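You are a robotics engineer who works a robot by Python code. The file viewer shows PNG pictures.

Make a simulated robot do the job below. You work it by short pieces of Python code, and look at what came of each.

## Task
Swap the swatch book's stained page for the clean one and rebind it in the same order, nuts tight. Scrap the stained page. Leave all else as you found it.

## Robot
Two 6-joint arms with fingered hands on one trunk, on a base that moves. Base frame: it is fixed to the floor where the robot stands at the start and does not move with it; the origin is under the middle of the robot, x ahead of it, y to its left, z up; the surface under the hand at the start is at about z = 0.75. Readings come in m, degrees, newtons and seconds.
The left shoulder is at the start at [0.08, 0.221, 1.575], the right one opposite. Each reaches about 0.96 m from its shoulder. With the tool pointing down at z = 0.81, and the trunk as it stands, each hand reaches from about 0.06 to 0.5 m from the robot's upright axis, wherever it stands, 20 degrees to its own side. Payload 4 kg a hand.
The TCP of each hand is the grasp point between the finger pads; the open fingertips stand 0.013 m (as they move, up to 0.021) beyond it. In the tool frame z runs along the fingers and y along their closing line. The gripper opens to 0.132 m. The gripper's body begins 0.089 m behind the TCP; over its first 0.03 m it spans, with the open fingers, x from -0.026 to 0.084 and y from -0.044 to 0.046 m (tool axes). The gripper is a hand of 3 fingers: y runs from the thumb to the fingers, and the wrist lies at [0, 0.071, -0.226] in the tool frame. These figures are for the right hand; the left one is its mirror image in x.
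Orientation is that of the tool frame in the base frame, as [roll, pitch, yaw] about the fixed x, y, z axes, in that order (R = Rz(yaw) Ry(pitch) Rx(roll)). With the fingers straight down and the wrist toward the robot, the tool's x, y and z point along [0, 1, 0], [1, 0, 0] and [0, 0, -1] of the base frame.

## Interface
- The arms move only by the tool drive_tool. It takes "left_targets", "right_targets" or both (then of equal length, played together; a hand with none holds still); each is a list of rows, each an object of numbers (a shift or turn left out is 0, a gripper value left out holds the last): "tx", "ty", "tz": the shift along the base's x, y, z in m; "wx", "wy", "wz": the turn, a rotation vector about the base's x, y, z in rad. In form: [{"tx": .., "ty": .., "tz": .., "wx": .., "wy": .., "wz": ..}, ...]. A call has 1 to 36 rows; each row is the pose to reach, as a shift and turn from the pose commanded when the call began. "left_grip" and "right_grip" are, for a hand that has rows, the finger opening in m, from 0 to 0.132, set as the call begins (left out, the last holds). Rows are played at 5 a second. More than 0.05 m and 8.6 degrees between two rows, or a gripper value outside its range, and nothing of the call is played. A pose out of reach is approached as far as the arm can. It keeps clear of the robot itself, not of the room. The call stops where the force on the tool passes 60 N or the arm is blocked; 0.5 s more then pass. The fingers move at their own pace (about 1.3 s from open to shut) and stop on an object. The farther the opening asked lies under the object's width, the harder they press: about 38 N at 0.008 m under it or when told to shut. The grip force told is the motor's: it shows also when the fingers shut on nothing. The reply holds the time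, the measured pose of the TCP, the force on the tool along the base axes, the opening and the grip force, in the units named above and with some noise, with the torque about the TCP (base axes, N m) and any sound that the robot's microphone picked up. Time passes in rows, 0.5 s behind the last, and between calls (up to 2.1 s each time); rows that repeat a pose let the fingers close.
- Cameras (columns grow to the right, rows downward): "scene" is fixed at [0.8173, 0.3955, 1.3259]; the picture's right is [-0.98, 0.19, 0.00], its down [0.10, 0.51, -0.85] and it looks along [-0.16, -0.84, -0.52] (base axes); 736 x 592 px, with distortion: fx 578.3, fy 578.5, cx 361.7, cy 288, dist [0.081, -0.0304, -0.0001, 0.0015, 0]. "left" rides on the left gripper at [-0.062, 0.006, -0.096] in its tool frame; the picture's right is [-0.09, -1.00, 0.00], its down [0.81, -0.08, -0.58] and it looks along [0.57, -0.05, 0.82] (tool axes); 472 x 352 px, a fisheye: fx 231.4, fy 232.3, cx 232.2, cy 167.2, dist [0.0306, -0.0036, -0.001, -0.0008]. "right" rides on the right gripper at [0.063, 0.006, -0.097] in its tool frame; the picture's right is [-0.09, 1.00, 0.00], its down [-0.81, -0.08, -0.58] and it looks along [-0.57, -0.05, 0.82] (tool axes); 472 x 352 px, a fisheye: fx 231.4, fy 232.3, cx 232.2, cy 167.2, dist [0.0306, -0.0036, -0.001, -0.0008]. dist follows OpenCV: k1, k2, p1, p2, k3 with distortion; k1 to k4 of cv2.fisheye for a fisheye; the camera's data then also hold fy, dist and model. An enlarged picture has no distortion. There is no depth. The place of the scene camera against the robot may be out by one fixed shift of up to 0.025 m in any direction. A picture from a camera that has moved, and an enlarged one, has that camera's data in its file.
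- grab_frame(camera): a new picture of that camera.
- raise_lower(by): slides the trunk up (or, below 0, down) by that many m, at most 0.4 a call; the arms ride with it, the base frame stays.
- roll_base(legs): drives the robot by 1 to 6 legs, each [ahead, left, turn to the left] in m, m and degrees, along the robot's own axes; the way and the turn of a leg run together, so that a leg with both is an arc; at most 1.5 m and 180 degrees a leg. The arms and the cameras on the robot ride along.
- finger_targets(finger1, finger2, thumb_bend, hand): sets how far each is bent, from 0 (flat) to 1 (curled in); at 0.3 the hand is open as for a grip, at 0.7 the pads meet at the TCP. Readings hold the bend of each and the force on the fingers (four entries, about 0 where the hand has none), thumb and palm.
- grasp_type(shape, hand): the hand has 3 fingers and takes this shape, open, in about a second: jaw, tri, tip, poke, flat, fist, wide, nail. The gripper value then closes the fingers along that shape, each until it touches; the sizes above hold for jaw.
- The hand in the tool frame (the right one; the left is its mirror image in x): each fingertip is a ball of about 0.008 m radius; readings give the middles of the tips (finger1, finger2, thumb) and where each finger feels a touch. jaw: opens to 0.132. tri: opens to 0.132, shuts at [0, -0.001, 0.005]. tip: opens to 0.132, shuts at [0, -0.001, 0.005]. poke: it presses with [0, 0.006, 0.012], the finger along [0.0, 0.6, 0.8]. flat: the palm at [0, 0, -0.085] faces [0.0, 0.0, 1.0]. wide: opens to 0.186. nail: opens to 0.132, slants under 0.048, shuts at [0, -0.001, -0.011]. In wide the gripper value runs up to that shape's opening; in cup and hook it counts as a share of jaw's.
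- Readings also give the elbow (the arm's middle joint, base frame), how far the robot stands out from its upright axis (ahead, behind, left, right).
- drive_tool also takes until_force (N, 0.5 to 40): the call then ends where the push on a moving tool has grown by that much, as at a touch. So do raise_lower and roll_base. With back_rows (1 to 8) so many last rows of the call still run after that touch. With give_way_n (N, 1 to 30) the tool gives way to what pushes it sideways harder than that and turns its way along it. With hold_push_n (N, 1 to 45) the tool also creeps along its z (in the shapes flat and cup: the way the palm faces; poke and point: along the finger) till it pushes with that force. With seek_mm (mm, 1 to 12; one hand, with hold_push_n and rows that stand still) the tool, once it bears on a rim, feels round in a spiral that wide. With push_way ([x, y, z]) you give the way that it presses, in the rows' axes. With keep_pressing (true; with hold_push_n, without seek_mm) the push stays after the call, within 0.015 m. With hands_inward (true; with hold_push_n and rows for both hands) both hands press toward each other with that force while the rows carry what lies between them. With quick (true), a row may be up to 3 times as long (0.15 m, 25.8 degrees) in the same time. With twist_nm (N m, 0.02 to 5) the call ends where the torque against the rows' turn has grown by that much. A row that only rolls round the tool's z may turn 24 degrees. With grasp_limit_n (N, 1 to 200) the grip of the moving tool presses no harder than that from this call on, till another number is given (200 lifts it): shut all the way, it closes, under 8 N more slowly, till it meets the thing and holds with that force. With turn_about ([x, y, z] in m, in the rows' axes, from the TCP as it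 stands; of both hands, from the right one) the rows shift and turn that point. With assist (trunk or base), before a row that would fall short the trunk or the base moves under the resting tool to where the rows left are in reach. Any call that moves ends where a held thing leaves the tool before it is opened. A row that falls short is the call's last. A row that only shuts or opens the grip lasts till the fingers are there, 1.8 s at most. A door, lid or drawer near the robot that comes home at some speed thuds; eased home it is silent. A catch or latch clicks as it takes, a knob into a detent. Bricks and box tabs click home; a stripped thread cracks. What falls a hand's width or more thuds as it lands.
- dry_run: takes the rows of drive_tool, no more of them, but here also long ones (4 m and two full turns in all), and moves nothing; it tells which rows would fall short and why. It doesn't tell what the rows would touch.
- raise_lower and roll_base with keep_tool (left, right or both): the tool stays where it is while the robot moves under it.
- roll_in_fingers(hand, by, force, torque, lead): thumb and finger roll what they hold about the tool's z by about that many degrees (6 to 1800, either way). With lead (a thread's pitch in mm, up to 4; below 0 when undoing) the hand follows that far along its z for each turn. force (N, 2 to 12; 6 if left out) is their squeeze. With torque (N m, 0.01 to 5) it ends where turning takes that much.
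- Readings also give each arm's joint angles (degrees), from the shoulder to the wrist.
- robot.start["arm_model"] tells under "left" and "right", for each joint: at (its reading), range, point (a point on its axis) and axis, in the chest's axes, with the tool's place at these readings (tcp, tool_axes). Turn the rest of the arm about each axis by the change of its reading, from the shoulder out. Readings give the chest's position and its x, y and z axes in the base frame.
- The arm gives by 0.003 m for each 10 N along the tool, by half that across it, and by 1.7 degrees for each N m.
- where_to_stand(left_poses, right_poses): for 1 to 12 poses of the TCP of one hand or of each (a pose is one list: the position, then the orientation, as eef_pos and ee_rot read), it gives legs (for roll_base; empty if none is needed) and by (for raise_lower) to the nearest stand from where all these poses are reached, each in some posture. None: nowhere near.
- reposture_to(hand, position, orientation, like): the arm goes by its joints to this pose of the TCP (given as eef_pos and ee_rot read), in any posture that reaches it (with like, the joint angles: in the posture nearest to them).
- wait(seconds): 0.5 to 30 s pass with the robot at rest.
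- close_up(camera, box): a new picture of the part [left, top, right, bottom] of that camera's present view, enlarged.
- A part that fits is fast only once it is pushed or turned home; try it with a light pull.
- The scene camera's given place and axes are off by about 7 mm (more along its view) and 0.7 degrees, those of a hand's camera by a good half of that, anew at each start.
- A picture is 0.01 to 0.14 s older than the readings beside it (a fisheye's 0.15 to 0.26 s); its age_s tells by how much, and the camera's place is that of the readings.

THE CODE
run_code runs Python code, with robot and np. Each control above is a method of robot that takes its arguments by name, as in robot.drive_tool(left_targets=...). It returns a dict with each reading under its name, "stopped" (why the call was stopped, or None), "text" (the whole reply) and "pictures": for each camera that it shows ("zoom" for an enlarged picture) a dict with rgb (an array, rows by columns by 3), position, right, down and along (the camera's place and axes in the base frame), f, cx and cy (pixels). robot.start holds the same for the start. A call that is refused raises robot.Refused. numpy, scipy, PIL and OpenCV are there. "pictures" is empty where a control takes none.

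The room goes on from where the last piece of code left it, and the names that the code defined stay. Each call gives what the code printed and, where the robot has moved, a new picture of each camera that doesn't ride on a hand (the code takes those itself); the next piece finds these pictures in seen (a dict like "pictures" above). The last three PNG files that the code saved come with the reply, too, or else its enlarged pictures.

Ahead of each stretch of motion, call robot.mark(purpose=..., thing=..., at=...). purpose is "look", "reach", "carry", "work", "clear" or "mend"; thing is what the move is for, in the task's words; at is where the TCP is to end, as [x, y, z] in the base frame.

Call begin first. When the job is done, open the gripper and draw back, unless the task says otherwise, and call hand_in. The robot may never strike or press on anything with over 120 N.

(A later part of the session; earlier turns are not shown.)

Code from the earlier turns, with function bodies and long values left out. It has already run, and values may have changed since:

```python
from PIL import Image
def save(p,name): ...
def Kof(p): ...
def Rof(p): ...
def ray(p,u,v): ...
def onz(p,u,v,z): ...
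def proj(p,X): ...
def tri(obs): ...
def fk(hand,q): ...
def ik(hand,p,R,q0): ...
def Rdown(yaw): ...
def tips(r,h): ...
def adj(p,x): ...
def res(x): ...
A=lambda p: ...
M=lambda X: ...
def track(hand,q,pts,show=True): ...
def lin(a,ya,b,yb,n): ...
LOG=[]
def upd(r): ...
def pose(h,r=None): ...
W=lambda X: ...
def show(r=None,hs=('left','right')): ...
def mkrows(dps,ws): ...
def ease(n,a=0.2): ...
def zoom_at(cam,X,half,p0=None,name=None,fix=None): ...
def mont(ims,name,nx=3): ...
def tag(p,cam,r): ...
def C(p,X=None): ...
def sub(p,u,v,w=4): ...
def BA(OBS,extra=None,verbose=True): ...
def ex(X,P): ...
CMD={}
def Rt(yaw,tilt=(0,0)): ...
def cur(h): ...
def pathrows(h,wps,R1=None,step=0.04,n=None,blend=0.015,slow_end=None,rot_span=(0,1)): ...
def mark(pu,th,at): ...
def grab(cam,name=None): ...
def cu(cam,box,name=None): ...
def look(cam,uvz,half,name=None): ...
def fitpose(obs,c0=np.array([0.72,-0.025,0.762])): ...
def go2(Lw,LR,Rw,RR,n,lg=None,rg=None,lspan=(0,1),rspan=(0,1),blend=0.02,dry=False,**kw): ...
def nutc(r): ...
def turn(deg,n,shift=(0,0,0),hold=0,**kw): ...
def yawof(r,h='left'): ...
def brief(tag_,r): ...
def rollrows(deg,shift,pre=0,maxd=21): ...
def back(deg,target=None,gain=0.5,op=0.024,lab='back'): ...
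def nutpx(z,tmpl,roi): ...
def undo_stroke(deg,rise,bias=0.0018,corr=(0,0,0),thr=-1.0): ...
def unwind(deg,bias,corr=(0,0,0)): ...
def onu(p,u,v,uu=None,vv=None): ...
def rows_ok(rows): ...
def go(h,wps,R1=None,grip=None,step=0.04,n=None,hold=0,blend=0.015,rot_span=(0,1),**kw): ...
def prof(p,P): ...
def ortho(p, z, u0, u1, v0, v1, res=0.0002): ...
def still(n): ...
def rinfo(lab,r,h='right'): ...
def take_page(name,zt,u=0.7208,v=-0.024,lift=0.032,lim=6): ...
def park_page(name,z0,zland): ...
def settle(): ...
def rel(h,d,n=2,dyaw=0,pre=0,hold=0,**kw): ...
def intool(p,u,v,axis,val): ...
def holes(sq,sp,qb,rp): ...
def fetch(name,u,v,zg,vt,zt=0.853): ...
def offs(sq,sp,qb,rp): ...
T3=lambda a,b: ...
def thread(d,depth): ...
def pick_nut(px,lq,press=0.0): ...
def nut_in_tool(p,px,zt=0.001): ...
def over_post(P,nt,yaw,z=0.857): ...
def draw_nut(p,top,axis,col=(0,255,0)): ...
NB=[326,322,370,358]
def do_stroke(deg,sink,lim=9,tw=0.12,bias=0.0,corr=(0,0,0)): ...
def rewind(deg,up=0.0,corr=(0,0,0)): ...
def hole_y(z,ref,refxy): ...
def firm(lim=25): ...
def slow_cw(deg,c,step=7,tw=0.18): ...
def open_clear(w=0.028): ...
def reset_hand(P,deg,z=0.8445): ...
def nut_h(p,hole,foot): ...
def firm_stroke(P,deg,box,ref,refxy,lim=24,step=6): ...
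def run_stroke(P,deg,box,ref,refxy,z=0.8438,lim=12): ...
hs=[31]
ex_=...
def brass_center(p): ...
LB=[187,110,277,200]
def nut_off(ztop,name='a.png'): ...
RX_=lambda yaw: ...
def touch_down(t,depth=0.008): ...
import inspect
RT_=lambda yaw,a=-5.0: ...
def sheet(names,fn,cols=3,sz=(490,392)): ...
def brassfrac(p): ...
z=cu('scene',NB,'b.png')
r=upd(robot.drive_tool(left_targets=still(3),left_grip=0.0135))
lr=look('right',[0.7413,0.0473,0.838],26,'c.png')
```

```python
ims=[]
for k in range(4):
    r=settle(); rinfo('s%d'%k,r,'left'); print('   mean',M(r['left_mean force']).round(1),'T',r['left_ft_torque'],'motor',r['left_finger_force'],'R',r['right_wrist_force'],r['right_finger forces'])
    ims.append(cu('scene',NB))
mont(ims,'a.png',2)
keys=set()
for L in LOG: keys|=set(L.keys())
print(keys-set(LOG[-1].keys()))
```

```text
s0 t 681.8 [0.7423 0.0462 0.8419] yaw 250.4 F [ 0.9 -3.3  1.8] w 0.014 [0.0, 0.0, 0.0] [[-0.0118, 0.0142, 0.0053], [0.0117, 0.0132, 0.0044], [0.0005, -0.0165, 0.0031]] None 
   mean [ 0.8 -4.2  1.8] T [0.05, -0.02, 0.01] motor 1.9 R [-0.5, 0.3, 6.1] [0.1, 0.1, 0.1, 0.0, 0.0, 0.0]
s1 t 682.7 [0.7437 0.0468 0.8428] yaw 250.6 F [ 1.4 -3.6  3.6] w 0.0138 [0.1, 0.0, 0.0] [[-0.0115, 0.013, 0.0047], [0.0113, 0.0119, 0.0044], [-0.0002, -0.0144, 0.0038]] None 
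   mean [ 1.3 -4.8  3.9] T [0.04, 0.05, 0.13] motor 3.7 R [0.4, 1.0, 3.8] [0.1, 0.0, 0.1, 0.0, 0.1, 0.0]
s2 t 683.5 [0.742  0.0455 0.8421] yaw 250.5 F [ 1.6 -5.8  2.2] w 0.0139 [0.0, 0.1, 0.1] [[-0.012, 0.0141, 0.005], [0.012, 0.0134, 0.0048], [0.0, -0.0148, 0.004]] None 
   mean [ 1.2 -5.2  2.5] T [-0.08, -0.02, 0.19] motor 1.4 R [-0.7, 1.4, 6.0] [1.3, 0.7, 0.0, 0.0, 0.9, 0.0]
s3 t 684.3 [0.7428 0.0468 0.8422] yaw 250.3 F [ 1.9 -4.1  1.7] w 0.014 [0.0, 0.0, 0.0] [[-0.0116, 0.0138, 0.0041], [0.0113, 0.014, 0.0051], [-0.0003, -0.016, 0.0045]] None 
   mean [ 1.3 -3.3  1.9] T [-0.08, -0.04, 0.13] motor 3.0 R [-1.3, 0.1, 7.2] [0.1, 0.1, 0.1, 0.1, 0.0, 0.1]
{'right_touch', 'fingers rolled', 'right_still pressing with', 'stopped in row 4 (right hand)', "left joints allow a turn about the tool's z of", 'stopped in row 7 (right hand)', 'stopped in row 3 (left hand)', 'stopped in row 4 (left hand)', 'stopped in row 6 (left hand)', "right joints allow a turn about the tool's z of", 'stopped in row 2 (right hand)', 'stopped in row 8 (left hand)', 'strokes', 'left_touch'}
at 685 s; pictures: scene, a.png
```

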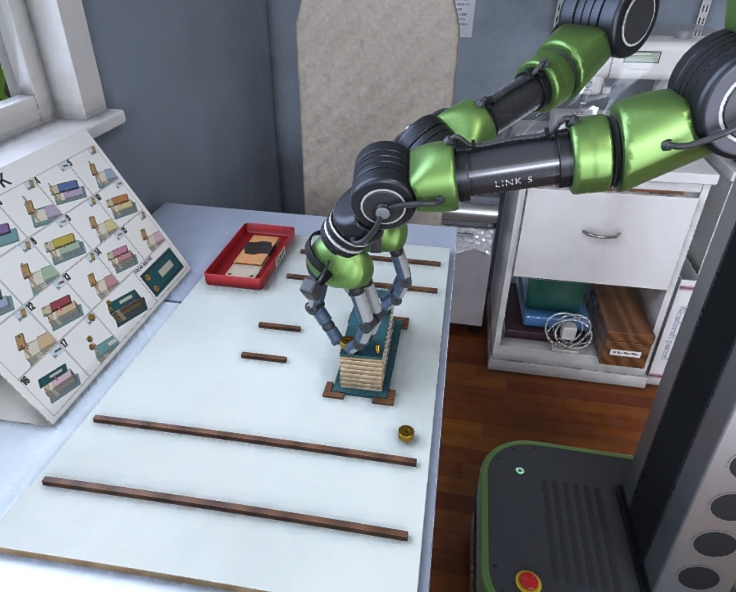

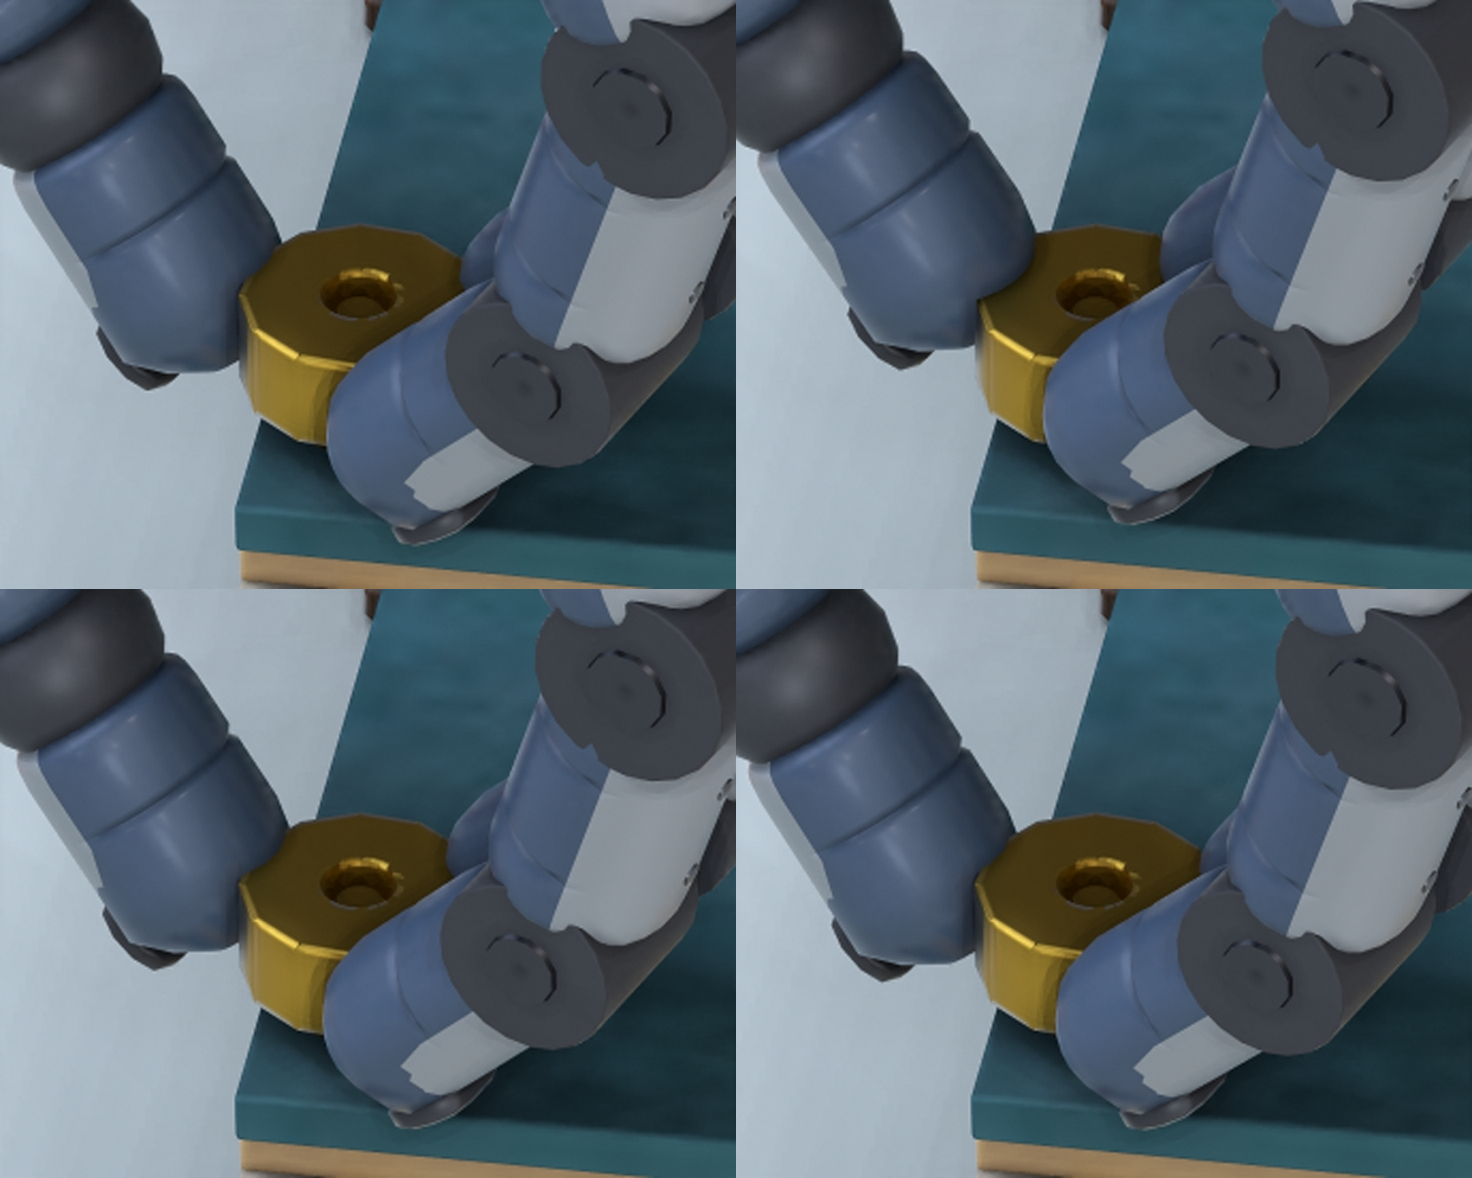

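```python
for L in LOG:
    if 'right_finger forces' in L and L['t']>436:
        print('%.0f'%L['t'],[L['right_finger forces'][i] for i in (0,1,4)],M(L['right_wrist_force']).round(1),'| L yaw %.0f'%yawof(L),'z %.1f'%(L['left_eef_pos'][2]*1000),[L['left_finger forces'][i] for i in (0,1,4)],L['left_ft_torque'][2])
```

```text
440 [0.0, 0.0, 0.0] [-0.6 -0.6  0.6] | L yaw 180 z 798.0 [0.1, 0.0, 0.1] 0.02
441 [0.1, 0.1, 0.0] [-0.2 -0.2  0.9] | L yaw 180 z 797.9 [0.0, 0.0, 0.1] 0.02
442 [2.4, 2.3, 3.8] [-0.5 -1.9  8.1] | L yaw 180 z 776.4 [0.0, 0.0, 0.0] 0.0
443 [2.4, 2.3, 4.7] [-0.3 -1.9  9.2] | L yaw 180 z 776.5 [1.1, 0.4, 1.5] -0.02
444 [3.9, 3.8, 1.8] [-0.5 -2.6  9.3] | L yaw 180 z 790.0 [1.3, 0.4, 1.6] 0.03
445 [2.6, 2.5, 4.3] [ 0.  -1.5  9. ] | L yaw 180 z 789.9 [1.3, 0.4, 1.6] -0.02
449 [4.7, 1.7, 3.4] [-0.1 -0.5 10.4] | L yaw 250 z 856.3 [0.2, 0.1, 0.2] 0.03
450 [1.7, 3.0, 3.6] [ 0.1 -0.4  8.4] | L yaw 250 z 856.5 [0.7, 0.2, 0.9] 0.0
451 [0.6, 3.4, 3.7] [ 0.6 -1.3  7.8] | L yaw 250 z 850.1 [1.0, 1.0, 1.5] 0.02
452 [1.4, 1.5, 2.5] [ 0.5 -0.7  5.3] | L yaw 250 z 850.2 [0.0, 0.0, 0.3] -0.02
453 [1.6, 1.7, 2.4] [ 0.4 -0.2  5.9] | L yaw 250 z 850.3 [0.0, 0.1, 0.0] -0.03
454 [1.6, 1.8, 2.5] [ 0.6 -0.2  5.4] | L yaw 252 z 846.1 [0.0, 0.0, 0.1] 0.0
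457 [1.5, 2.1, 2.5] [ 1.1 -0.2  5.4] | L yaw 140 z 845.9 [4.0, 4.6, 5.2] 0.02
460 [1.5, 1.7, 3.2] [-0.3  0.5  5.6] | L yaw 252 z 846.7 [0.0, 0.0, 0.0] 0.03
463 [1.4, 1.7, 2.8] [-0.5 -0.7  5.7] | L yaw 140 z 845.6 [4.0, 5.0, 6.4] 0.02
466 [1.6, 1.6, 3.1] [-0.7 -0.2  5.9] | L yaw 252 z 845.9 [0.0, 0.0, 0.0] 0.0
468 [1.2, 1.4, 2.5] [-0.7 -0.3  4.8] | L yaw 140 z 846.0 [3.0, 5.2, 8.3] 0.0
471 [1.6, 1.7, 2.8] [-0.8 -0.4  7. ] | L yaw 252 z 845.8 [0.0, 0.1, 0.1] 0.0
474 [1.3, 1.6, 2.7] [0.6 0.9 6.5] | L yaw 140 z 845.9 [4.0, 3.1, 6.7] 0.06
477 [1.8, 2.0, 2.8] [ 0.4 -0.8  7. ] | L yaw 252 z 845.0 [0.1, 0.1, 0.1] 0.02
479 [1.6, 1.7, 2.7] [ 0.2 -0.3  5.8] | L yaw 140 z 845.4 [3.4, 4.4, 8.9] 0.01
482 [1.6, 2.1, 2.9] [ 0.6 -0.4  6.5] | L yaw 252 z 846.2 [0.1, 0.1, 0.1] -0.02
485 [1.5, 1.7, 3.0] [ 1.  -0.3  6.5] | L yaw 140 z 845.1 [4.5, 3.7, 7.6] -0.01
488 [1.6, 1.9, 3.0] [-0.4 -0.5  6.3] | L yaw 252 z 845.9 [0.0, 0.1, 0.0] 0.01
491 [1.5, 1.8, 2.8] [ 0.3 -0.5  5.9] | L yaw 140 z 844.3 [3.5, 5.1, 9.1] 0.01
493 [1.8, 2.2, 3.0] [-0.3 -0.6  7.4] | L yaw 252 z 845.5 [0.0, 0.0, 0.1] 0.0
496 [1.8, 2.0, 2.8] [0.3 0.4 6.1] | L yaw 140 z 843.8 [2.8, 3.2, 4.7] 0.03
499 [1.8, 2.2, 2.9] [ 0.3 -0.7  6.8] | L yaw 252 z 845.0 [0.0, 0.0, 0.0] 0.0
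502 [2.0, 2.3, 2.8] [-0.1 -0.4  7.2] | L yaw 140 z 844.5 [3.0, 2.8, 6.1] 0.04
504 [1.9, 2.4, 3.0] [-0.7 -0.9  7.4] | L yaw 252 z 845.4 [0.0, 0.0, 0.0] 0.01
507 [1.7, 2.7, 3.1] [-0.7 -0.5  8. ] | L yaw 252 z 844.1 [8.4, 14.0, 20.1] -0.03
510 [2.2, 1.9, 2.7] [-0.9  0.4  6.1] | L yaw 140 z 844.5 [9.3, 15.1, 23.4] 0.05
514 [1.9, 2.6, 2.9] [ 0.1 -0.3  7.5] | L yaw 252 z 845.3 [1.5, 0.0, 3.2] -0.03
516 [1.5, 2.7, 3.1] [-0.  -1.9  7.5] | L yaw 252 z 844.4 [11.6, 14.5, 21.2] 0.01
520 [2.1, 2.4, 2.4] [-0.1 -0.7  7.6] | L yaw 140 z 844.4 [8.8, 16.5, 20.5] 0.02
521 [2.0, 2.6, 2.6] [-0.3 -0.4  7. ] | L yaw 140 z 844.6 [0.1, 0.0, 0.1] -0.03
522 [2.0, 2.6, 2.5] [-1.1 -1.3  6.9] | L yaw 240 z 845.4 [0.0, 0.1, 0.0] -0.01
523 [1.9, 2.5, 2.8] [ 0.9 -0.7  6.6] | L yaw 240 z 845.3 [0.0, 0.0, 0.0] 0.03
525 [1.9, 2.5, 2.8] [ 0.3 -1.   7.1] | L yaw 240 z 844.9 [7.1, 6.8, 12.5] 0.01
528 [2.0, 2.6, 2.7] [-1.  -0.6  6.6] | L yaw 140 z 843.9 [12.0, 10.7, 19.4] 0.05
530 [2.0, 2.4, 2.6] [ 0.3 -0.3  7.5] | L yaw 140 z 845.3 [0.1, 0.1, 0.0] 0.03
531 [2.1, 2.7, 2.5] [-0.1 -0.6  7.8] | L yaw 240 z 844.1 [0.0, 0.0, 0.0] -0.01
533 [2.0, 2.4, 2.8] [-0.5 -0.9  7.1] | L yaw 240 z 843.7 [7.4, 7.7, 15.8] 0.03
538 [2.0, 2.4, 2.6] [-0.3 -0.4  7.9] | L yaw 140 z 843.3 [11.7, 11.0, 19.7] 0.03
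539 [1.9, 2.5, 2.7] [ 0.5 -1.   6.8] | L yaw 140 z 845.4 [0.1, 0.0, 0.0] 0.01
541 [2.1, 2.6, 2.6] [-0.4 -0.7  7. ] | L yaw 240 z 844.8 [0.0, 0.0, 0.0] 0.02
543 [1.9, 2.5, 2.6] [-0.7 -0.6  7.4] | L yaw 240 z 843.3 [7.9, 7.6, 14.5] -0.03
547 [1.8, 2.6, 2.9] [ 0.6 -1.8  6.7] | L yaw 140 z 843.2 [10.2, 11.4, 15.4] -0.02
548 [2.0, 2.5, 2.7] [ 1.2 -0.8  7.7] | L yaw 140 z 843.7 [0.1, 0.0, 0.0] -0.02
550 [2.0, 2.7, 2.7] [ 0.2 -0.2  6.9] | L yaw 240 z 845.1 [0.0, 0.1, 0.0] 0.01
552 [2.1, 2.4, 2.8] [-0.8  0.7  7.9] | L yaw 240 z 844.5 [6.8, 8.9, 14.7] -0.02
556 [2.0, 2.4, 2.7] [-1.2 -0.5  7.5] | L yaw 140 z 844.2 [12.2, 13.0, 20.5] 0.03
557 [2.0, 2.4, 2.8] [ 0.3 -0.6  6.7] | L yaw 140 z 845.4 [0.0, 0.1, 0.0] 0.0
559 [2.1, 2.7, 2.7] [0.5 0.7 7.1] | L yaw 252 z 845.0 [0.0, 0.0, 0.0] 0.0
562 [1.9, 2.7, 2.9] [-0.5 -0.9  6.2] | L yaw 140 z 843.8 [6.5, 5.8, 8.9] -0.02
563 [2.0, 2.5, 2.7] [-0.  -0.5  7.8] | L yaw 140 z 845.9 [0.0, 0.0, 0.1] 0.04
565 [2.1, 2.6, 2.7] [ 0.4 -1.5  7.6] | L yaw 252 z 844.0 [0.0, 0.0, 0.1] 0.03
569 [2.0, 2.4, 2.8] [ 0.6 -0.4  7.9] | L yaw 140 z 845.0 [7.2, 7.0, 9.6] 0.03
571 [2.0, 2.5, 2.7] [-0.6 -1.   7.7] | L yaw 139 z 845.2 [0.1, 0.0, 0.1] 0.05
573 [2.2, 2.7, 2.7] [-0.8  0.   7.5] | L yaw 252 z 843.2 [0.1, 0.0, 0.0] 0.0
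576 [2.2, 2.2, 2.7] [-0.6  0.1  7.8] | L yaw 140 z 842.7 [5.0, 3.5, 6.2] 0.04
577 [2.0, 2.6, 2.6] [-0.5 -0.3  7.1] | L yaw 140 z 843.0 [0.0, 0.0, 0.1] 0.01
579 [2.1, 2.7, 2.7] [-0.3 -0.3  7.8] | L yaw 252 z 845.5 [0.1, 0.0, 0.0] -0.01
582 [2.2, 2.5, 2.7] [-0.4 -0.4  7.6] | L yaw 140 z 845.0 [7.2, 4.9, 10.3] 0.04
583 [2.1, 2.5, 2.7] [-0.4 -0.9  7.6] | L yaw 140 z 845.2 [0.0, 0.1, 0.1] -0.01
585 [2.2, 2.6, 2.7] [-0.9 -0.8  7. ] | L yaw 252 z 845.4 [0.0, 0.0, 0.0] -0.02
588 [2.5, 2.4, 2.2] [-0.8  0.1  7.3] | L yaw 140 z 843.6 [6.7, 5.2, 7.2] 0.03
590 [2.3, 2.4, 2.4] [-0.1  0.4  7.3] | L yaw 140 z 842.5 [0.0, 0.0, 0.1] 0.04
592 [2.6, 1.8, 2.3] [-0.3 -0.2  7.2] | L yaw 252 z 842.2 [0.0, 0.1, 0.0] 0.02
595 [2.5, 2.0, 1.9] [ 0.8 -0.6  6.5] | L yaw 140 z 842.9 [6.4, 4.3, 9.9] 0.05
596 [2.5, 2.5, 1.2] [-0.8 -0.2  6.4] | L yaw 140 z 843.7 [0.0, 0.0, 0.0] 0.03
598 [2.5, 2.6, 1.9] [ 0.  -0.3  7.5] | L yaw 252 z 844.0 [0.0, 0.0, 0.0] 0.05
602 [2.5, 2.5, 1.8] [ 0.2 -0.8  6.8] | L yaw 140 z 846.6 [3.0, 5.8, 13.2] 0.03
604 [0.9, 0.8, 0.8] [ 0.2 -0.7  5.3] | L yaw 140 z 846.9 [0.1, 0.0, 0.1] 0.02
606 [1.3, 1.0, 1.0] [ 0.3 -1.5  6.7] | L yaw 252 z 843.0 [0.0, 0.1, 0.0] -0.01
610 [0.1, 0.0, 0.0] [-0.9  0.6  4.4] | L yaw 140 z 850.3 [0.0, 0.0, 0.0] -0.01
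611 [0.1, 0.0, 0.0] [-1.1 -1.5  7.5] | L yaw 140 z 851.4 [0.0, 0.1, 0.0] 0.03
613 [0.0, 0.0, 0.1] [-1.2 -0.2  8. ] | L yaw 252 z 840.6 [0.0, 0.1, 0.0] -0.03
616 [0.8, 0.8, 0.3] [-0.6 -1.   3. ] | L yaw 213 z 846.4 [0.1, 0.0, 6.0] 0.0
618 [1.1, 0.4, 0.6] [-0.5  1.   3.2] | L yaw 213 z 854.1 [0.0, 0.1, 2.0] -0.03
621 [1.1, 0.0, 0.6] [ 0.3 -0.7  5. ] | L yaw 213 z 850.4 [0.0, 0.0, 0.0] -0.01
621 [1.1, 0.0, 0.5] [-0.9 -0.9  2.8] | L yaw 213 z 850.4 [0.1, 0.1, 0.1] 0.0
627 [1.5, 0.9, 1.1] [-0.4 -0.5  6.3] | L yaw 250 z 845.8 [0.0, 0.0, 0.1] -0.01
628 [0.0, 0.0, 0.0] [ 0.1 -1.4  6.3] | L yaw 250 z 845.8 [0.0, 0.1, 0.1] 0.04
629 [0.0, 0.1, 0.0] [0.  0.4 5.5] | L yaw 250 z 841.1 [0.0, 0.0, 0.0] -0.01
636 [0.0, 0.0, 0.1] [-0.3 -0.8  4.6] | L yaw 250 z 840.5 [0.0, 0.0, 0.0] 0.0
641 [0.1, 0.0, 0.0] [0.2 0.9 4.9] | L yaw 250 z 844.8 [0.0, 0.0, 0.0] 0.02
646 [0.0, 0.1, 0.0] [0.  0.5 5.1] | L yaw 250 z 845.6 [0.0, 0.0, 0.0] 0.01
650 [1.1, 0.6, 0.7] [-1.1 -1.8  7. ] | L yaw 250 z 842.7 [0.1, 0.1, 0.0] 0.01
653 [1.3, 0.7, 0.8] [-0.7 -1.1  6.3] | L yaw 251 z 848.6 [0.0, 6.2, 3.6] 0.83
659 [0.1, 0.0, 0.1] [-1.7 -0.3  5.8] | L yaw 251 z 848.9 [0.1, 0.1, 0.1] 0.42
661 [0.0, 0.0, 0.0] [ 0.  -0.9  6.5] | L yaw 250 z 850.5 [0.0, 0.0, 0.0] -0.02
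666 [0.0, 0.0, 0.1] [ 0.  -0.3  4. ] | L yaw 250 z 841.5 [0.0, 0.0, 0.0] 0.02
669 [0.0, 0.0, 0.0] [ 0.3 -0.5  4.8] | L yaw 250 z 843.1 [0.0, 0.1, 0.0] -0.02
674 [0.1, 0.0, 0.0] [-1.  -1.6  6.4] | L yaw 250 z 842.7 [0.1, 0.1, 0.0] 0.02
678 [1.1, 0.5, 0.6] [-1.1  1.   6. ] | L yaw 251 z 843.3 [0.0, 0.0, 0.2] 0.11
682 [0.1, 0.1, 0.0] [-0.6  0.1  6.1] | L yaw 250 z 841.9 [0.0, 0.0, 0.0] 0.01
683 [0.1, 0.0, 0.1] [0.  1.1 3.8] | L yaw 251 z 842.8 [0.1, 0.0, 0.0] 0.13
684 [1.3, 0.7, 0.9] [-1.2  1.1  6. ] | L yaw 250 z 842.1 [0.0, 0.1, 0.1] 0.19
684 [0.1, 0.1, 0.0] [-1.2 -0.4  7.2] | L yaw 250 z 842.2 [0.0, 0.0, 0.0] 0.13
at 685 s; pictures: none, as the robot has not moved
```

```python
cu('scene',[0,290,150,420],'a.png'); cu('scene',[70,215,195,365],'b.png')
for L in LOG:
    if L['t']<202 and 'left_fingertips' in L and (L['t']<30 or L['t']>118):
        print('%.1f'%L['t'],(M(np.array(L['left_eef_pos']))*1000).round(1),'yaw %.0f'%yawof(L),'w',L['left_grip_width'],[L['left_finger forces'][i] for i in (0,1,4)],'F',M(L['left_wrist_force']).round(1),'T',L['left_ft_torque'],L.get('fingers rolled',''),L.get('strokes',''),L['stopped'] or '')
```

```text
6.5 [334.2 356.  929.3] yaw 201 w 0.1319 [0.0, 0.0, 0.0] F [ 0.4 -0.5  0.3] T [0.03, 0.0, 0.03]   
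9.4 [699.5  37.6 930.9] yaw 180 w 0.1319 [0.1, 0.1, 0.1] F [-0.4 -0.1  0.3] T [-0.01, 0.04, 0.02]   
12.0 [700.5  38.4 931.3] yaw 180 w 0.1319 [0.0, 0.1, 0.0] F [ 0.5 -1.1  0.7] T [0.02, 0.03, 0.0]   
12.9 [699.9  38.2 930.6] yaw 180 w 0.1319 [0.0, 0.0, 0.0] F [ 0.2 -0.8 -0.3] T [0.02, 0.0, -0.02]   
14.7 [699.6  47.4 871.1] yaw 180 w 0.037 [0.0, 0.0, 0.1] F [0.6 1.1 1.1] T [0.0, 0.03, -0.01]   
16.0 [699.8  46.  845.8] yaw 180 w 0.025 [0.0, 0.0, 0.1] F [-0.2  0.7  0.1] T [-0.01, 0.0, -0.01]   
16.5 [699.8  45.6 842.9] yaw 180 w 0.025 [0.0, 0.0, 1.0] F [-0.9 -0.5  0.4] T [-0.05, -0.02, -0.03]   
118.1 [700.3  47.5 874.5] yaw 180 w 0.0248 [0.0, 0.0, 0.1] F [-0.3 -0.3  0.2] T [-0.04, -0.04, 0.0]   stopped in row 7 (right hand): the force on the tool changed by as much as was asked; the commanded pose now lies on the row's line, as far along as the tool got
119.1 [698.1  47.7 875.4] yaw 180 w 0.0248 [0.0, 0.0, 0.1] F [ 0.6  0.1 -0.3] T [-0.01, 0.0, 0.02]   
120.9 [697.4  47.  844.7] yaw 145 w 0.0238 [0.0, 0.1, 0.1] F [-0.1  0.5  0.9] T [0.01, 0.03, -0.03]   
121.5 [700.2  47.4 840.9] yaw 145 w 0.0237 [1.9, 0.0, 0.0] F [-0.   0.9  1.9] T [0.02, -0.02, 0.03]   
122.8 [701.1  46.1 843.2] yaw 145 w 0.0141 [4.7, 0.7, 0.5] F [0.8 2.7 3.7] T [0.0, -0.08, 0.04]   
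124.2 [699.9  47.7 843.9] yaw 145 w 0.0132 [7.4, 9.1, 10.8] F [ 3.4  1.7 -3. ] T [0.06, -0.08, -0.06]   
126.0 [698.8  47.1 842.4] yaw 190 w 0.0123 [7.4, 8.6, 10.8] F [ 0.6  2.4 -0.6] T [0.03, 0.0, 0.0]   
127.3 [697.5  47.  843.4] yaw 245 w 0.012 [8.6, 8.2, 10.4] F [-0.8  4.3 -2.3] T [0.02, -0.01, -0.04]   
130.4 [698.6  45.9 844.2] yaw 145 w 0.023 [0.0, 0.0, 0.0] F [ 0.4 -0.4  0. ] T [0.03, -0.01, -0.03]   
132.9 [699.2  46.  844.3] yaw 245 w 0.0107 [5.5, 3.3, 7.2] F [1.6 1.7 0.6] T [0.03, 0.02, 0.0]   
135.8 [698.3  45.9 842.9] yaw 145 w 0.024 [0.0, 0.0, 0.0] F [-0.3 -0.6  0.2] T [0.0, 0.0, 0.03]   
138.2 [699.4  45.6 845. ] yaw 245 w 0.01 [3.1, 3.2, 6.7] F [ 0.9 -1.2 -1.6] T [0.06, 0.0, -0.04]   
140.8 [698.7  46.4 846. ] yaw 145 w 0.0239 [0.0, 0.0, 0.1] F [-0.5 -0.3  0.1] T [-0.03, -0.03, -0.01]   
143.2 [700.1  45.8 845.1] yaw 245 w 0.0081 [1.9, 2.3, 5.2] F [ 1.1 -0.8  0.5] T [0.01, 0.01, 0.0]   
145.9 [699.7  45.6 844.8] yaw 145 w 0.0237 [0.1, 0.0, 0.1] F [-0.7 -0.3  0. ] T [0.0, -0.02, 0.0]   
148.4 [700.1  45.9 845.3] yaw 245 w 0.0117 [4.7, 3.6, 6.5] F [1.4 0.8 0.3] T [0.01, 0.02, -0.04]   
150.9 [698.4  46.2 844.8] yaw 145 w 0.0252 [0.0, 0.1, 0.0] F [ 0.2  0.7 -0.5] T [0.01, 0.01, -0.02]   
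153.4 [700.1  45.6 844.3] yaw 245 w 0.0127 [5.5, 3.7, 6.4] F [ 1.3  1.9 -2.2] T [0.02, 0.02, -0.03]   
155.2 [697.7  44.6 845.9] yaw 145 w 0.0252 [0.0, 0.1, 0.1] F [ 0.9 -0.3 -0.7] T [-0.03, -0.01, -0.05]   
157.7 [698.7  45.6 846.4] yaw 245 w 0.012 [5.1, 3.8, 6.1] F [ 1.7  2.7 -3.1] T [0.03, -0.02, -0.01]   
159.3 [699.2  45.3 845. ] yaw 145 w 0.0249 [0.0, 0.0, 0.0] F [-0.1  0.4  0.2] T [0.0, 0.01, 0.03]   
161.9 [699.9  46.2 845.3] yaw 245 w 0.0139 [4.7, 3.1, 6.3] F [ 1.1  1.5 -4.1] T [0.03, -0.01, -0.01]   
163.6 [699.6  45.8 844.9] yaw 145 w 0.025 [0.1, 0.0, 0.1] F [ 0.3 -0.5 -0.1] T [-0.03, 0.02, -0.01]   
166.5 [698.8  46.4 846.3] yaw 245 w 0.0113 [3.7, 3.7, 4.6] F [-1.4  1.4 -3.3] T [0.03, 0.01, -0.05]   
168.3 [699.5  45.8 846.5] yaw 145 w 0.0251 [0.0, 0.0, 0.0] F [ 0.3 -0.3 -0.4] T [0.02, 0.01, 0.03]   
171.0 [699.4  46.3 846.6] yaw 245 w 0.0135 [4.3, 3.7, 6.2] F [-0.  -0.2 -4.8] T [0.05, 0.07, -0.02]   
172.6 [699.5  44.7 846.1] yaw 145 w 0.0239 [0.1, 0.1, 0.1] F [-1.1  0.4  0.3] T [-0.03, 0.01, -0.01]   
175.6 [700.2  46.6 846.4] yaw 245 w 0.0114 [4.7, 3.0, 8.1] F [ 2.1 -0.4 -3.2] T [0.0, 0.0, 0.0]   
177.6 [698.2  46.  846.4] yaw 145 w 0.0255 [0.0, 0.0, 0.0] F [-0.4  0.   0.7] T [-0.02, -0.04, 0.0]   
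180.6 [699.8  46.2 848.3] yaw 245 w 0.014 [3.8, 2.8, 5.3] F [ 0.6  0.9 -0.3] T [0.0, -0.02, 0.02]   
182.1 [698.4  46.6 864.2] yaw 245 w 0.0139 [3.5, 3.0, 4.6] F [-0.1  0.2 -0.2] T [0.0, -0.01, 0.04]   
185.1 [647.7 131.7 783.8] yaw 180 w 0.0098 [1.6, 1.5, 2.4] F [ 0.7 -0.7 -0.3] T [0.01, -0.02, 0.0]   
186.2 [649.7 131.9 776.8] yaw 180 w 0.009 [2.4, 2.7, 3.5] F [-0.   0.6 -0.9] T [-0.02, -0.03, 0.0]   stopped in row 3 (left hand): the force on the tool changed by as much as was asked; the commanded pose now lies on the row's line, as far along as the tool got
187.0 [648.8 132.  776.6] yaw 180 w 0.009 [2.3, 2.5, 3.6] F [ 1.1 -0.2 -0.6] T [-0.01, 0.03, -0.01]   
188.3 [648.5 131.7 776.8] yaw 180 w 0.0239 [0.0, 0.3, 0.3] F [ 1.4 -0.2  0.4] T [0.01, 0.03, 0.0]   
191.2 [742.1  46.1 858.7] yaw 140 w 0.0257 [0.0, 0.0, 0.2] F [ 0.3 -0.5  0.2] T [-0.01, 0.0, -0.04]   
192.2 [741.9  47.  843.1] yaw 140 w 0.0246 [0.0, 0.0, 0.1] F [ 0.  -0.9 -1. ] T [-0.01, 0.0, 0.01]   
194.0 [740.6  46.8 844.1] yaw 140 w 0.0104 [4.8, 3.0, 7.1] F [-0.9 -0.4  0.4] T [0.05, -0.03, 0.01]   
195.3 [741.   46.5 844.2] yaw 155 w 0.0102 [6.2, 4.3, 7.4] F [ 0.8  1.1 -0.1] T [0.03, -0.03, -0.07]   
196.3 [741.   46.5 843.9] yaw 155 w 0.0101 [11.4, 8.8, 17.0] F [ 1.1 -1.9 -0.3] T [0.02, 0.0, -0.03]   
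197.5 [741.1  46.4 843.9] yaw 169 w 0.01 [17.7, 12.5, 25.2] F [ 1.3 -2.7  0.6] T [0.02, 0.01, -0.23]   
198.6 [740.2  46.3 843. ] yaw 190 w 0.0105 [14.3, 13.2, 22.9] F [-0.  -1.   0.6] T [0.05, 0.02, -0.03]   
199.5 [739.9  46.4 843.3] yaw 210 w 0.01 [12.9, 13.5, 22.2] F [ 0.6 -2.6  0.6] T [0.0, 0.03, 0.01]   
200.5 [740.2  46.  844.2] yaw 252 w 0.0104 [5.6, 7.3, 8.0] F [-1.1 -3.1  0.3] T [-0.01, 0.01, 0.01]
at 687 s; pictures: a.png, b.png
```

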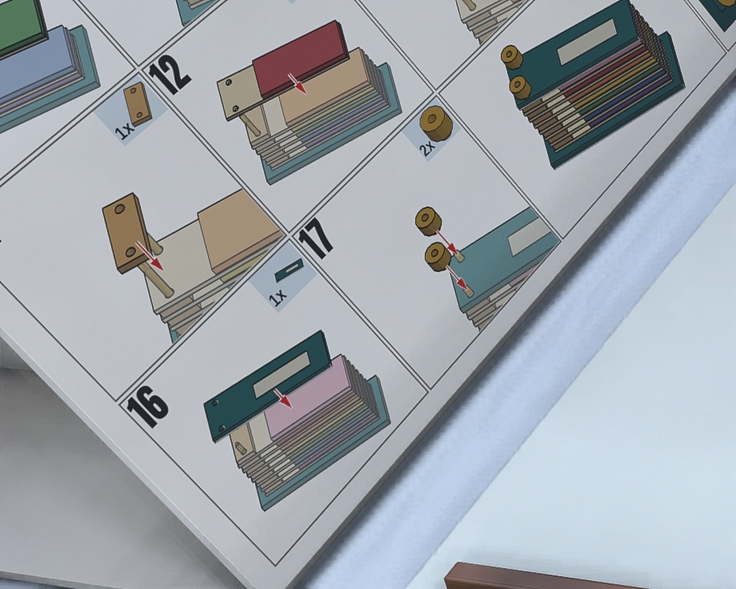

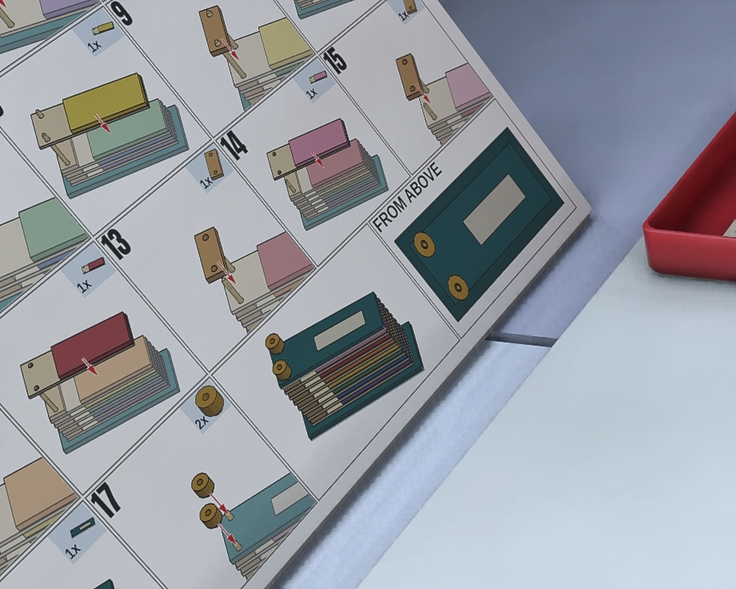

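```python
for L in LOG:
    if 16<L['t']<118 and 'left_fingertips' in L:
        print('%.1f'%L['t'],(M(np.array(L['left_eef_pos']))*1000).round(1),'yaw %.0f'%yawof(L),'w',L['left_grip_width'],[L['left_finger forces'][i] for i in (0,1,4)],'F',M(L['left_wrist_force']).round(1),'T',L['left_ft_torque'],L.get('fingers rolled',''),L.get('strokes',''),L['stopped'] or '')
cu('scene',[90,305,135,358],'a.png');
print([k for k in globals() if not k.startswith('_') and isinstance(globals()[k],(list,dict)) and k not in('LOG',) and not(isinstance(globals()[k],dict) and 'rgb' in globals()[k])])
```

```text
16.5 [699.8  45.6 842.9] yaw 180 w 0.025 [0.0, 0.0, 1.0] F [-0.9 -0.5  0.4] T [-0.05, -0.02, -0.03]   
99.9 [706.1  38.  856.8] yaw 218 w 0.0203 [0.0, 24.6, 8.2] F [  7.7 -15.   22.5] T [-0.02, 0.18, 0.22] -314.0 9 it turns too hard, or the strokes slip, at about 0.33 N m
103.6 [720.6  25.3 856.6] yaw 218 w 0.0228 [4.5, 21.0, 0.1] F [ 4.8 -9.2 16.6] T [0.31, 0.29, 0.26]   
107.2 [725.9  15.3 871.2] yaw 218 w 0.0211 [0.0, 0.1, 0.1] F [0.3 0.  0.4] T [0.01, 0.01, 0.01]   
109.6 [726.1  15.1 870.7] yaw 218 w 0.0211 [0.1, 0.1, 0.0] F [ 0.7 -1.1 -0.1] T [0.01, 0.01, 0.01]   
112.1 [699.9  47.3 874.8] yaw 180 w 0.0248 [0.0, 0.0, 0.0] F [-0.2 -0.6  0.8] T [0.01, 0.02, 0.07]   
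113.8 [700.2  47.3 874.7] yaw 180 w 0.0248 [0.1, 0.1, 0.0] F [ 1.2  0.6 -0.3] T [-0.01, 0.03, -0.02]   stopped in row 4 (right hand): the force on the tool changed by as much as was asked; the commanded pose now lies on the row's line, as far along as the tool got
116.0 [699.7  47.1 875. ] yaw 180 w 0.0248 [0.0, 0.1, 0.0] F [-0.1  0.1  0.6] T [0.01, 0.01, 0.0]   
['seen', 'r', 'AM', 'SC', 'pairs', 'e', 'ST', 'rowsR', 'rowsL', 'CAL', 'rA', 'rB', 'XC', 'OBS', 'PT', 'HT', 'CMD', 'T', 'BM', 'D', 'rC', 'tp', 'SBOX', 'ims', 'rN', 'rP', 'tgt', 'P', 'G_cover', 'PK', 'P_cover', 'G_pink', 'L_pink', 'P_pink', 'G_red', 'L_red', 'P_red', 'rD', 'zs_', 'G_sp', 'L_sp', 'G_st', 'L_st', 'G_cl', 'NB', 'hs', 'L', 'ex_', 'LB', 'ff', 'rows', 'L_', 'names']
at 690 s; pictures: a.png
```

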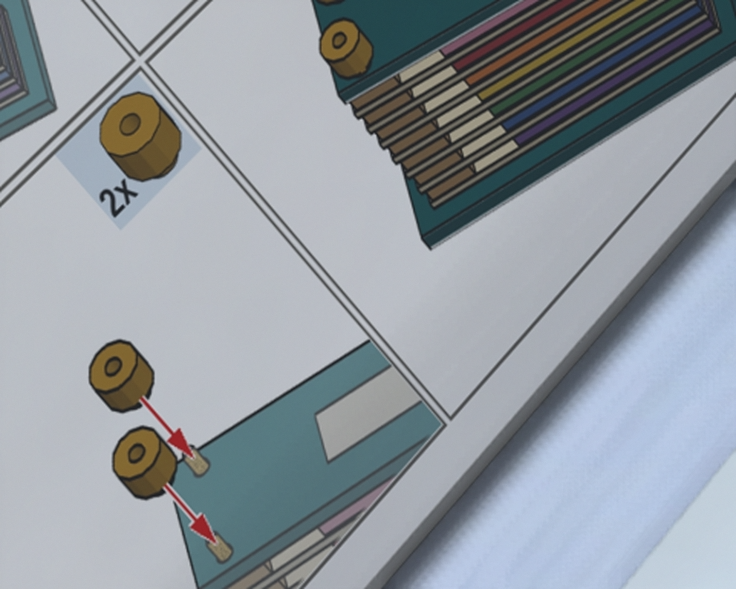

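```python
print(hs); print(ex_ if len(str(ex_))<600 else '')
a=cu('scene',[322,322,392,378],'a.png')
lr=look('right',[0.7413,0.0473,0.835],18); im=(255*(lr['rgb']/255.)**0.45).astype(np.uint8); Image.fromarray(im).save('b.png')
cu('scene',[330,345,400,401],'c.png');
```

```text
[31, 34, 36, 39, 42, 44, 47, 49, 50, 47]
{}
at 693 s; pictures: a.png, b.png, c.png
```

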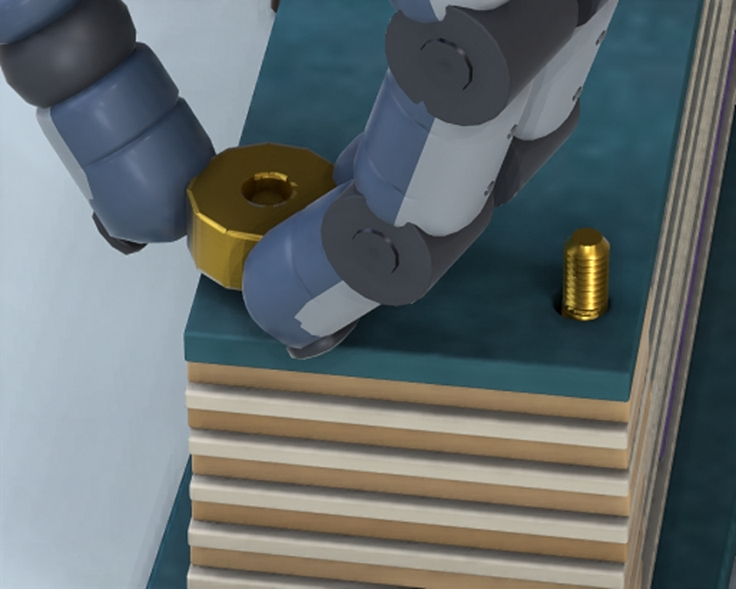

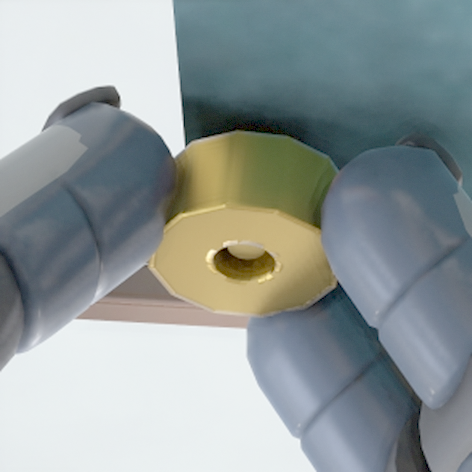

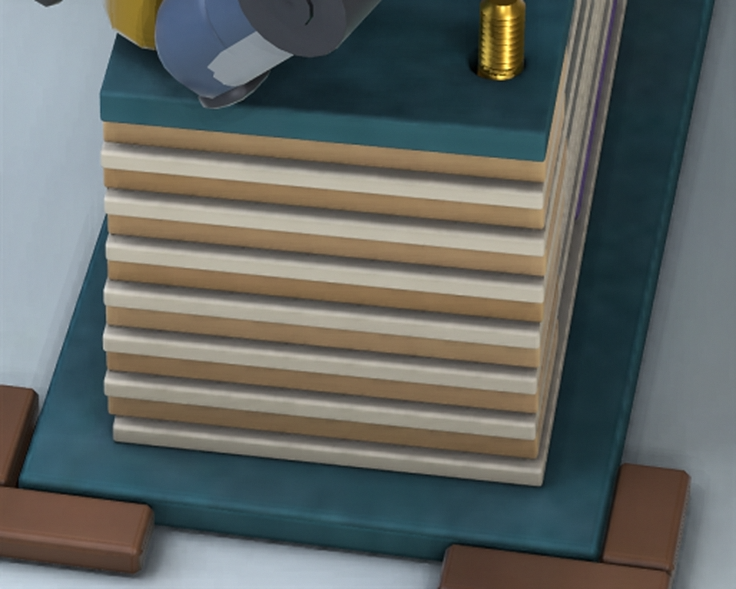

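```python
mark('reach','near nut',[0.647,0.1335,0.777])
CMD.clear(); now=M(pose('left')[0]); print(now)
wps=[[now[0],now[1],now[2]+0.002],[now[0],now[1],0.868],[0.660,0.118,0.852],[0.647,0.1335,0.815],[0.647,0.1335,0.797]]
r=go('left',wps,RX_(180),grip=0.028,n=15,blend=0.02,rot_span=(0.18,0.85),grasp_limit_n=200)
r=settle(); rinfo('hover',r,'left'); print(r['right_wrist_force'],r['right_finger forces'])
lq=look('left',[0.647,0.135,0.776],45,'a.png'); print(brass_center(lq))
zz=cu('scene',[315,320,415,410],'b.png')
```

```text
[0.7428 0.0468 0.8422]
t 696.9 stopped: None
  left uvz [0.6465 0.1356 0.7977] rpy [178.9   0.1 180. ] F [-0.7 -0.1  0. ] T [-0.02 -0.01  0.02] w 0.0279 ff 0.1 [0.0, 0.0, 0.0, 0.1, 0.0, 0.1] q [26.7, -0.7, 0.0, 69.8, 34.2, -88.9, 56.7]
hover t 697.5 [0.6465 0.1356 0.7977] yaw 180.0 F [-0.7 -0.1 -0.3] w 0.0279 [0.0, 0.0, 0.0] [[-0.0118, 0.0218, 0.0059], [0.0124, 0.0215, 0.0052], [-0.0004, -0.0229, 0.004]] None 
[-0.6, -1.2, 8.8] [1.4, 0.5, 0.0, 0.0, 0.7, 0.0]
(np.float64(234.0), np.float64(237.284), np.int32(162))
at 698 s; pictures: scene, a.png, b.png
```

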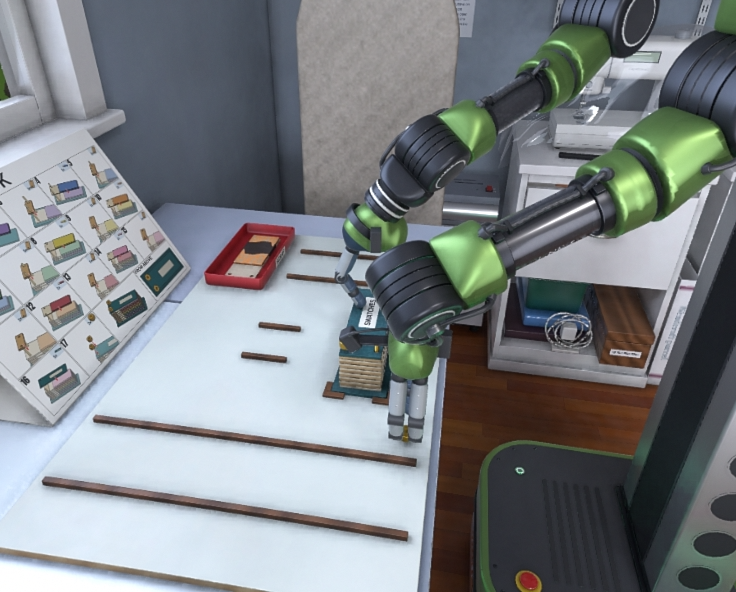

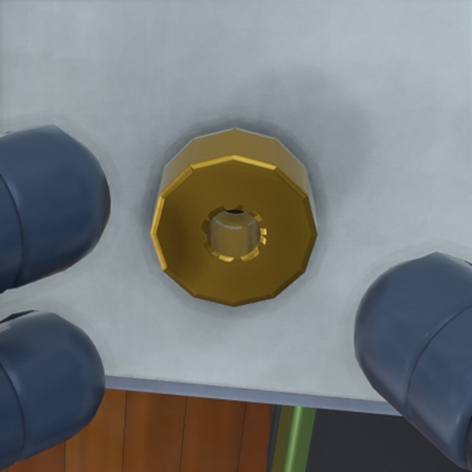

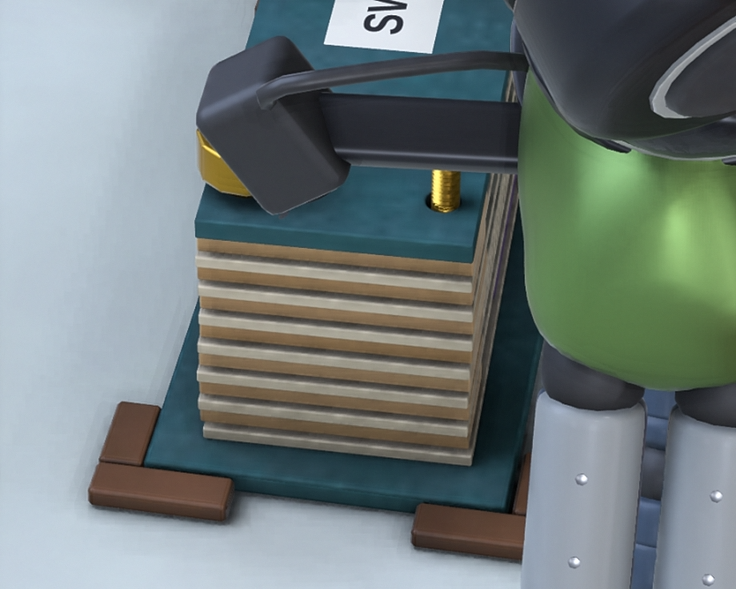

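```python
X=M(onz(C(lq),234,233,0.7757)); now=M(pose('left')[0]); print('nut',X)
d=np.array([X[0]-now[0],X[1]-0.0008-now[1],0.7772-0.7973]); s=np.array([0.25,0.6,0.87,1.0])
r=upd(robot.drive_tool(left_targets=mkrows([W(d*k) for k in s],[[0,0,0]]*4))); CMD.clear(); rinfo('down',r,'left')
t=nut_off(0.7757,'c.png')
if r['left_wrist_force'][2]<1.5 and abs(t[0])<0.0025:
    r=upd(robot.drive_tool(left_targets=still(3),left_grip=0.007,grasp_limit_n=5)); rinfo('grip',r,'left'); print(nutc(r))
    a_=cu('left',LB,'a.png')
```

```text
nut [0.6479 0.1353 0.7757]
down t 701.6 [0.6468 0.1321 0.7764] yaw 180.0 F [-0.4  0.9  2.2] w 0.028 [0.0, 0.1, 1.8] [[-0.0118, 0.0218, 0.0059], [0.0124, 0.0215, 0.0052], [-0.0004, -0.0229, 0.004]] [None, None, [0.0005, -0.0249, 0.0138]] 
nut px 220 205 w 185 tool mm [-2.9  1.7  0.7]
at 702 s; pictures: scene, c.png
```

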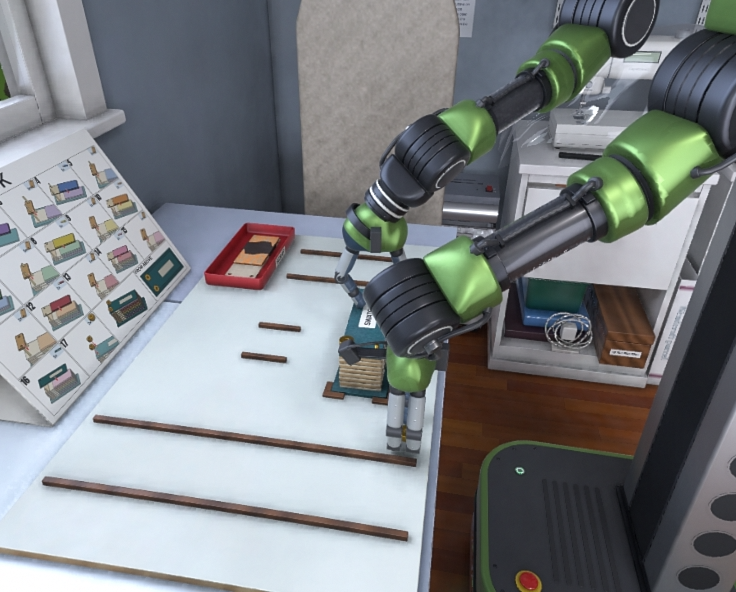

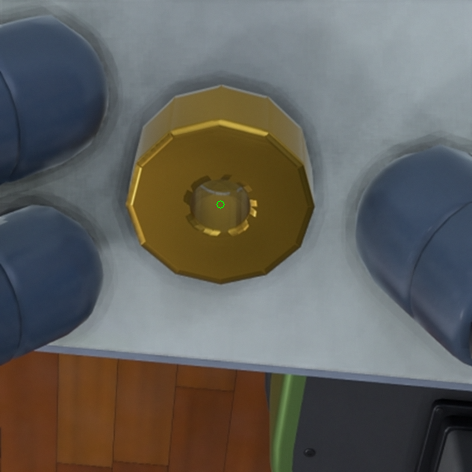

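```python
Rl=pose('left')[1]; d=Rl@np.array([-0.0022,0.0012,0]); d[2]=0.0012
r=upd(robot.drive_tool(left_targets=mkrows([d],[[0,0,0]]))); rinfo('centre',r,'left')
t=nut_off(0.7757,'c.png')
if r['left_wrist_force'][2]<1.6 and abs(t[0])<0.002:
    r=upd(robot.drive_tool(left_targets=still(3),left_grip=0.007,grasp_limit_n=5)); rinfo('grip',r,'left'); print(nutc(r))
    a_=cu('left',LB,'a.png')
```

```text
centre t 702.3 [0.6499 0.1343 0.7786] yaw 180.0 F [0.4 0.1 0.3] w 0.028 [0.1, 0.0, 0.0] [[-0.0118, 0.0218, 0.0059], [0.0124, 0.0215, 0.0052], [-0.0004, -0.0229, 0.004]] None 
nut px 220 224 w 185 tool mm [2.7 1.  2.9]
at 702 s; pictures: scene, c.png
```

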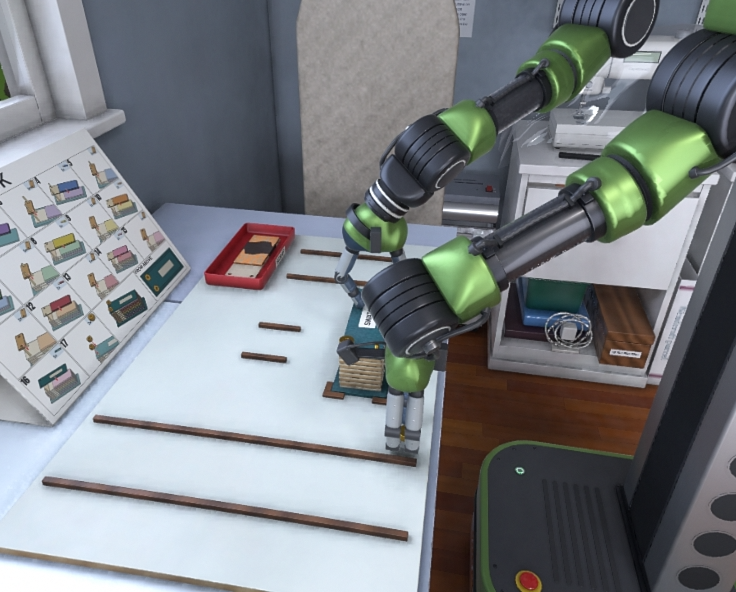

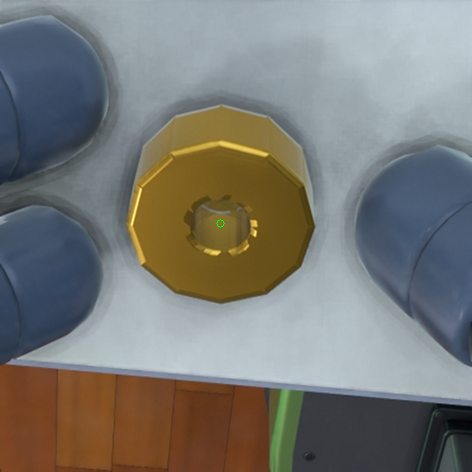

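```python
r=upd(robot.drive_tool(left_targets=still(3),left_grip=0.007,grasp_limit_n=5)); rinfo('grip',r,'left'); print(nutc(r))
a_=cu('left',LB,'a.png')
if r['left_grip_width']>0.0075 and r['left_wrist_force'][2]<3:
    mark('carry','near nut',[0.6993,0.0475,0.857])
    r=rel('left',[0,0,0.016],n=2); rinfo('lift',r,'left'); print(nutc(r))
    ln=cu('left',LB,'b.png'); print(brass_center(ln))
```

```text
grip t 703.9 [0.6505 0.1348 0.781 ] yaw 179.9 F [-0.   0.1 10.4] w 0.0114 [0.4, 0.2, 0.5] [[-0.0124, 0.0106, 0.0042], [0.0133, 0.0111, 0.0042], [0.0007, -0.0081, 0.0011]] [[-0.0072, 0.0095, 0.0116], None, [-0.0003, -0.0076, 0.0079]] 
(array([0.0005, 0.0057]), np.float64(0.013833925649813355))
at 704 s; pictures: scene, a.png
```

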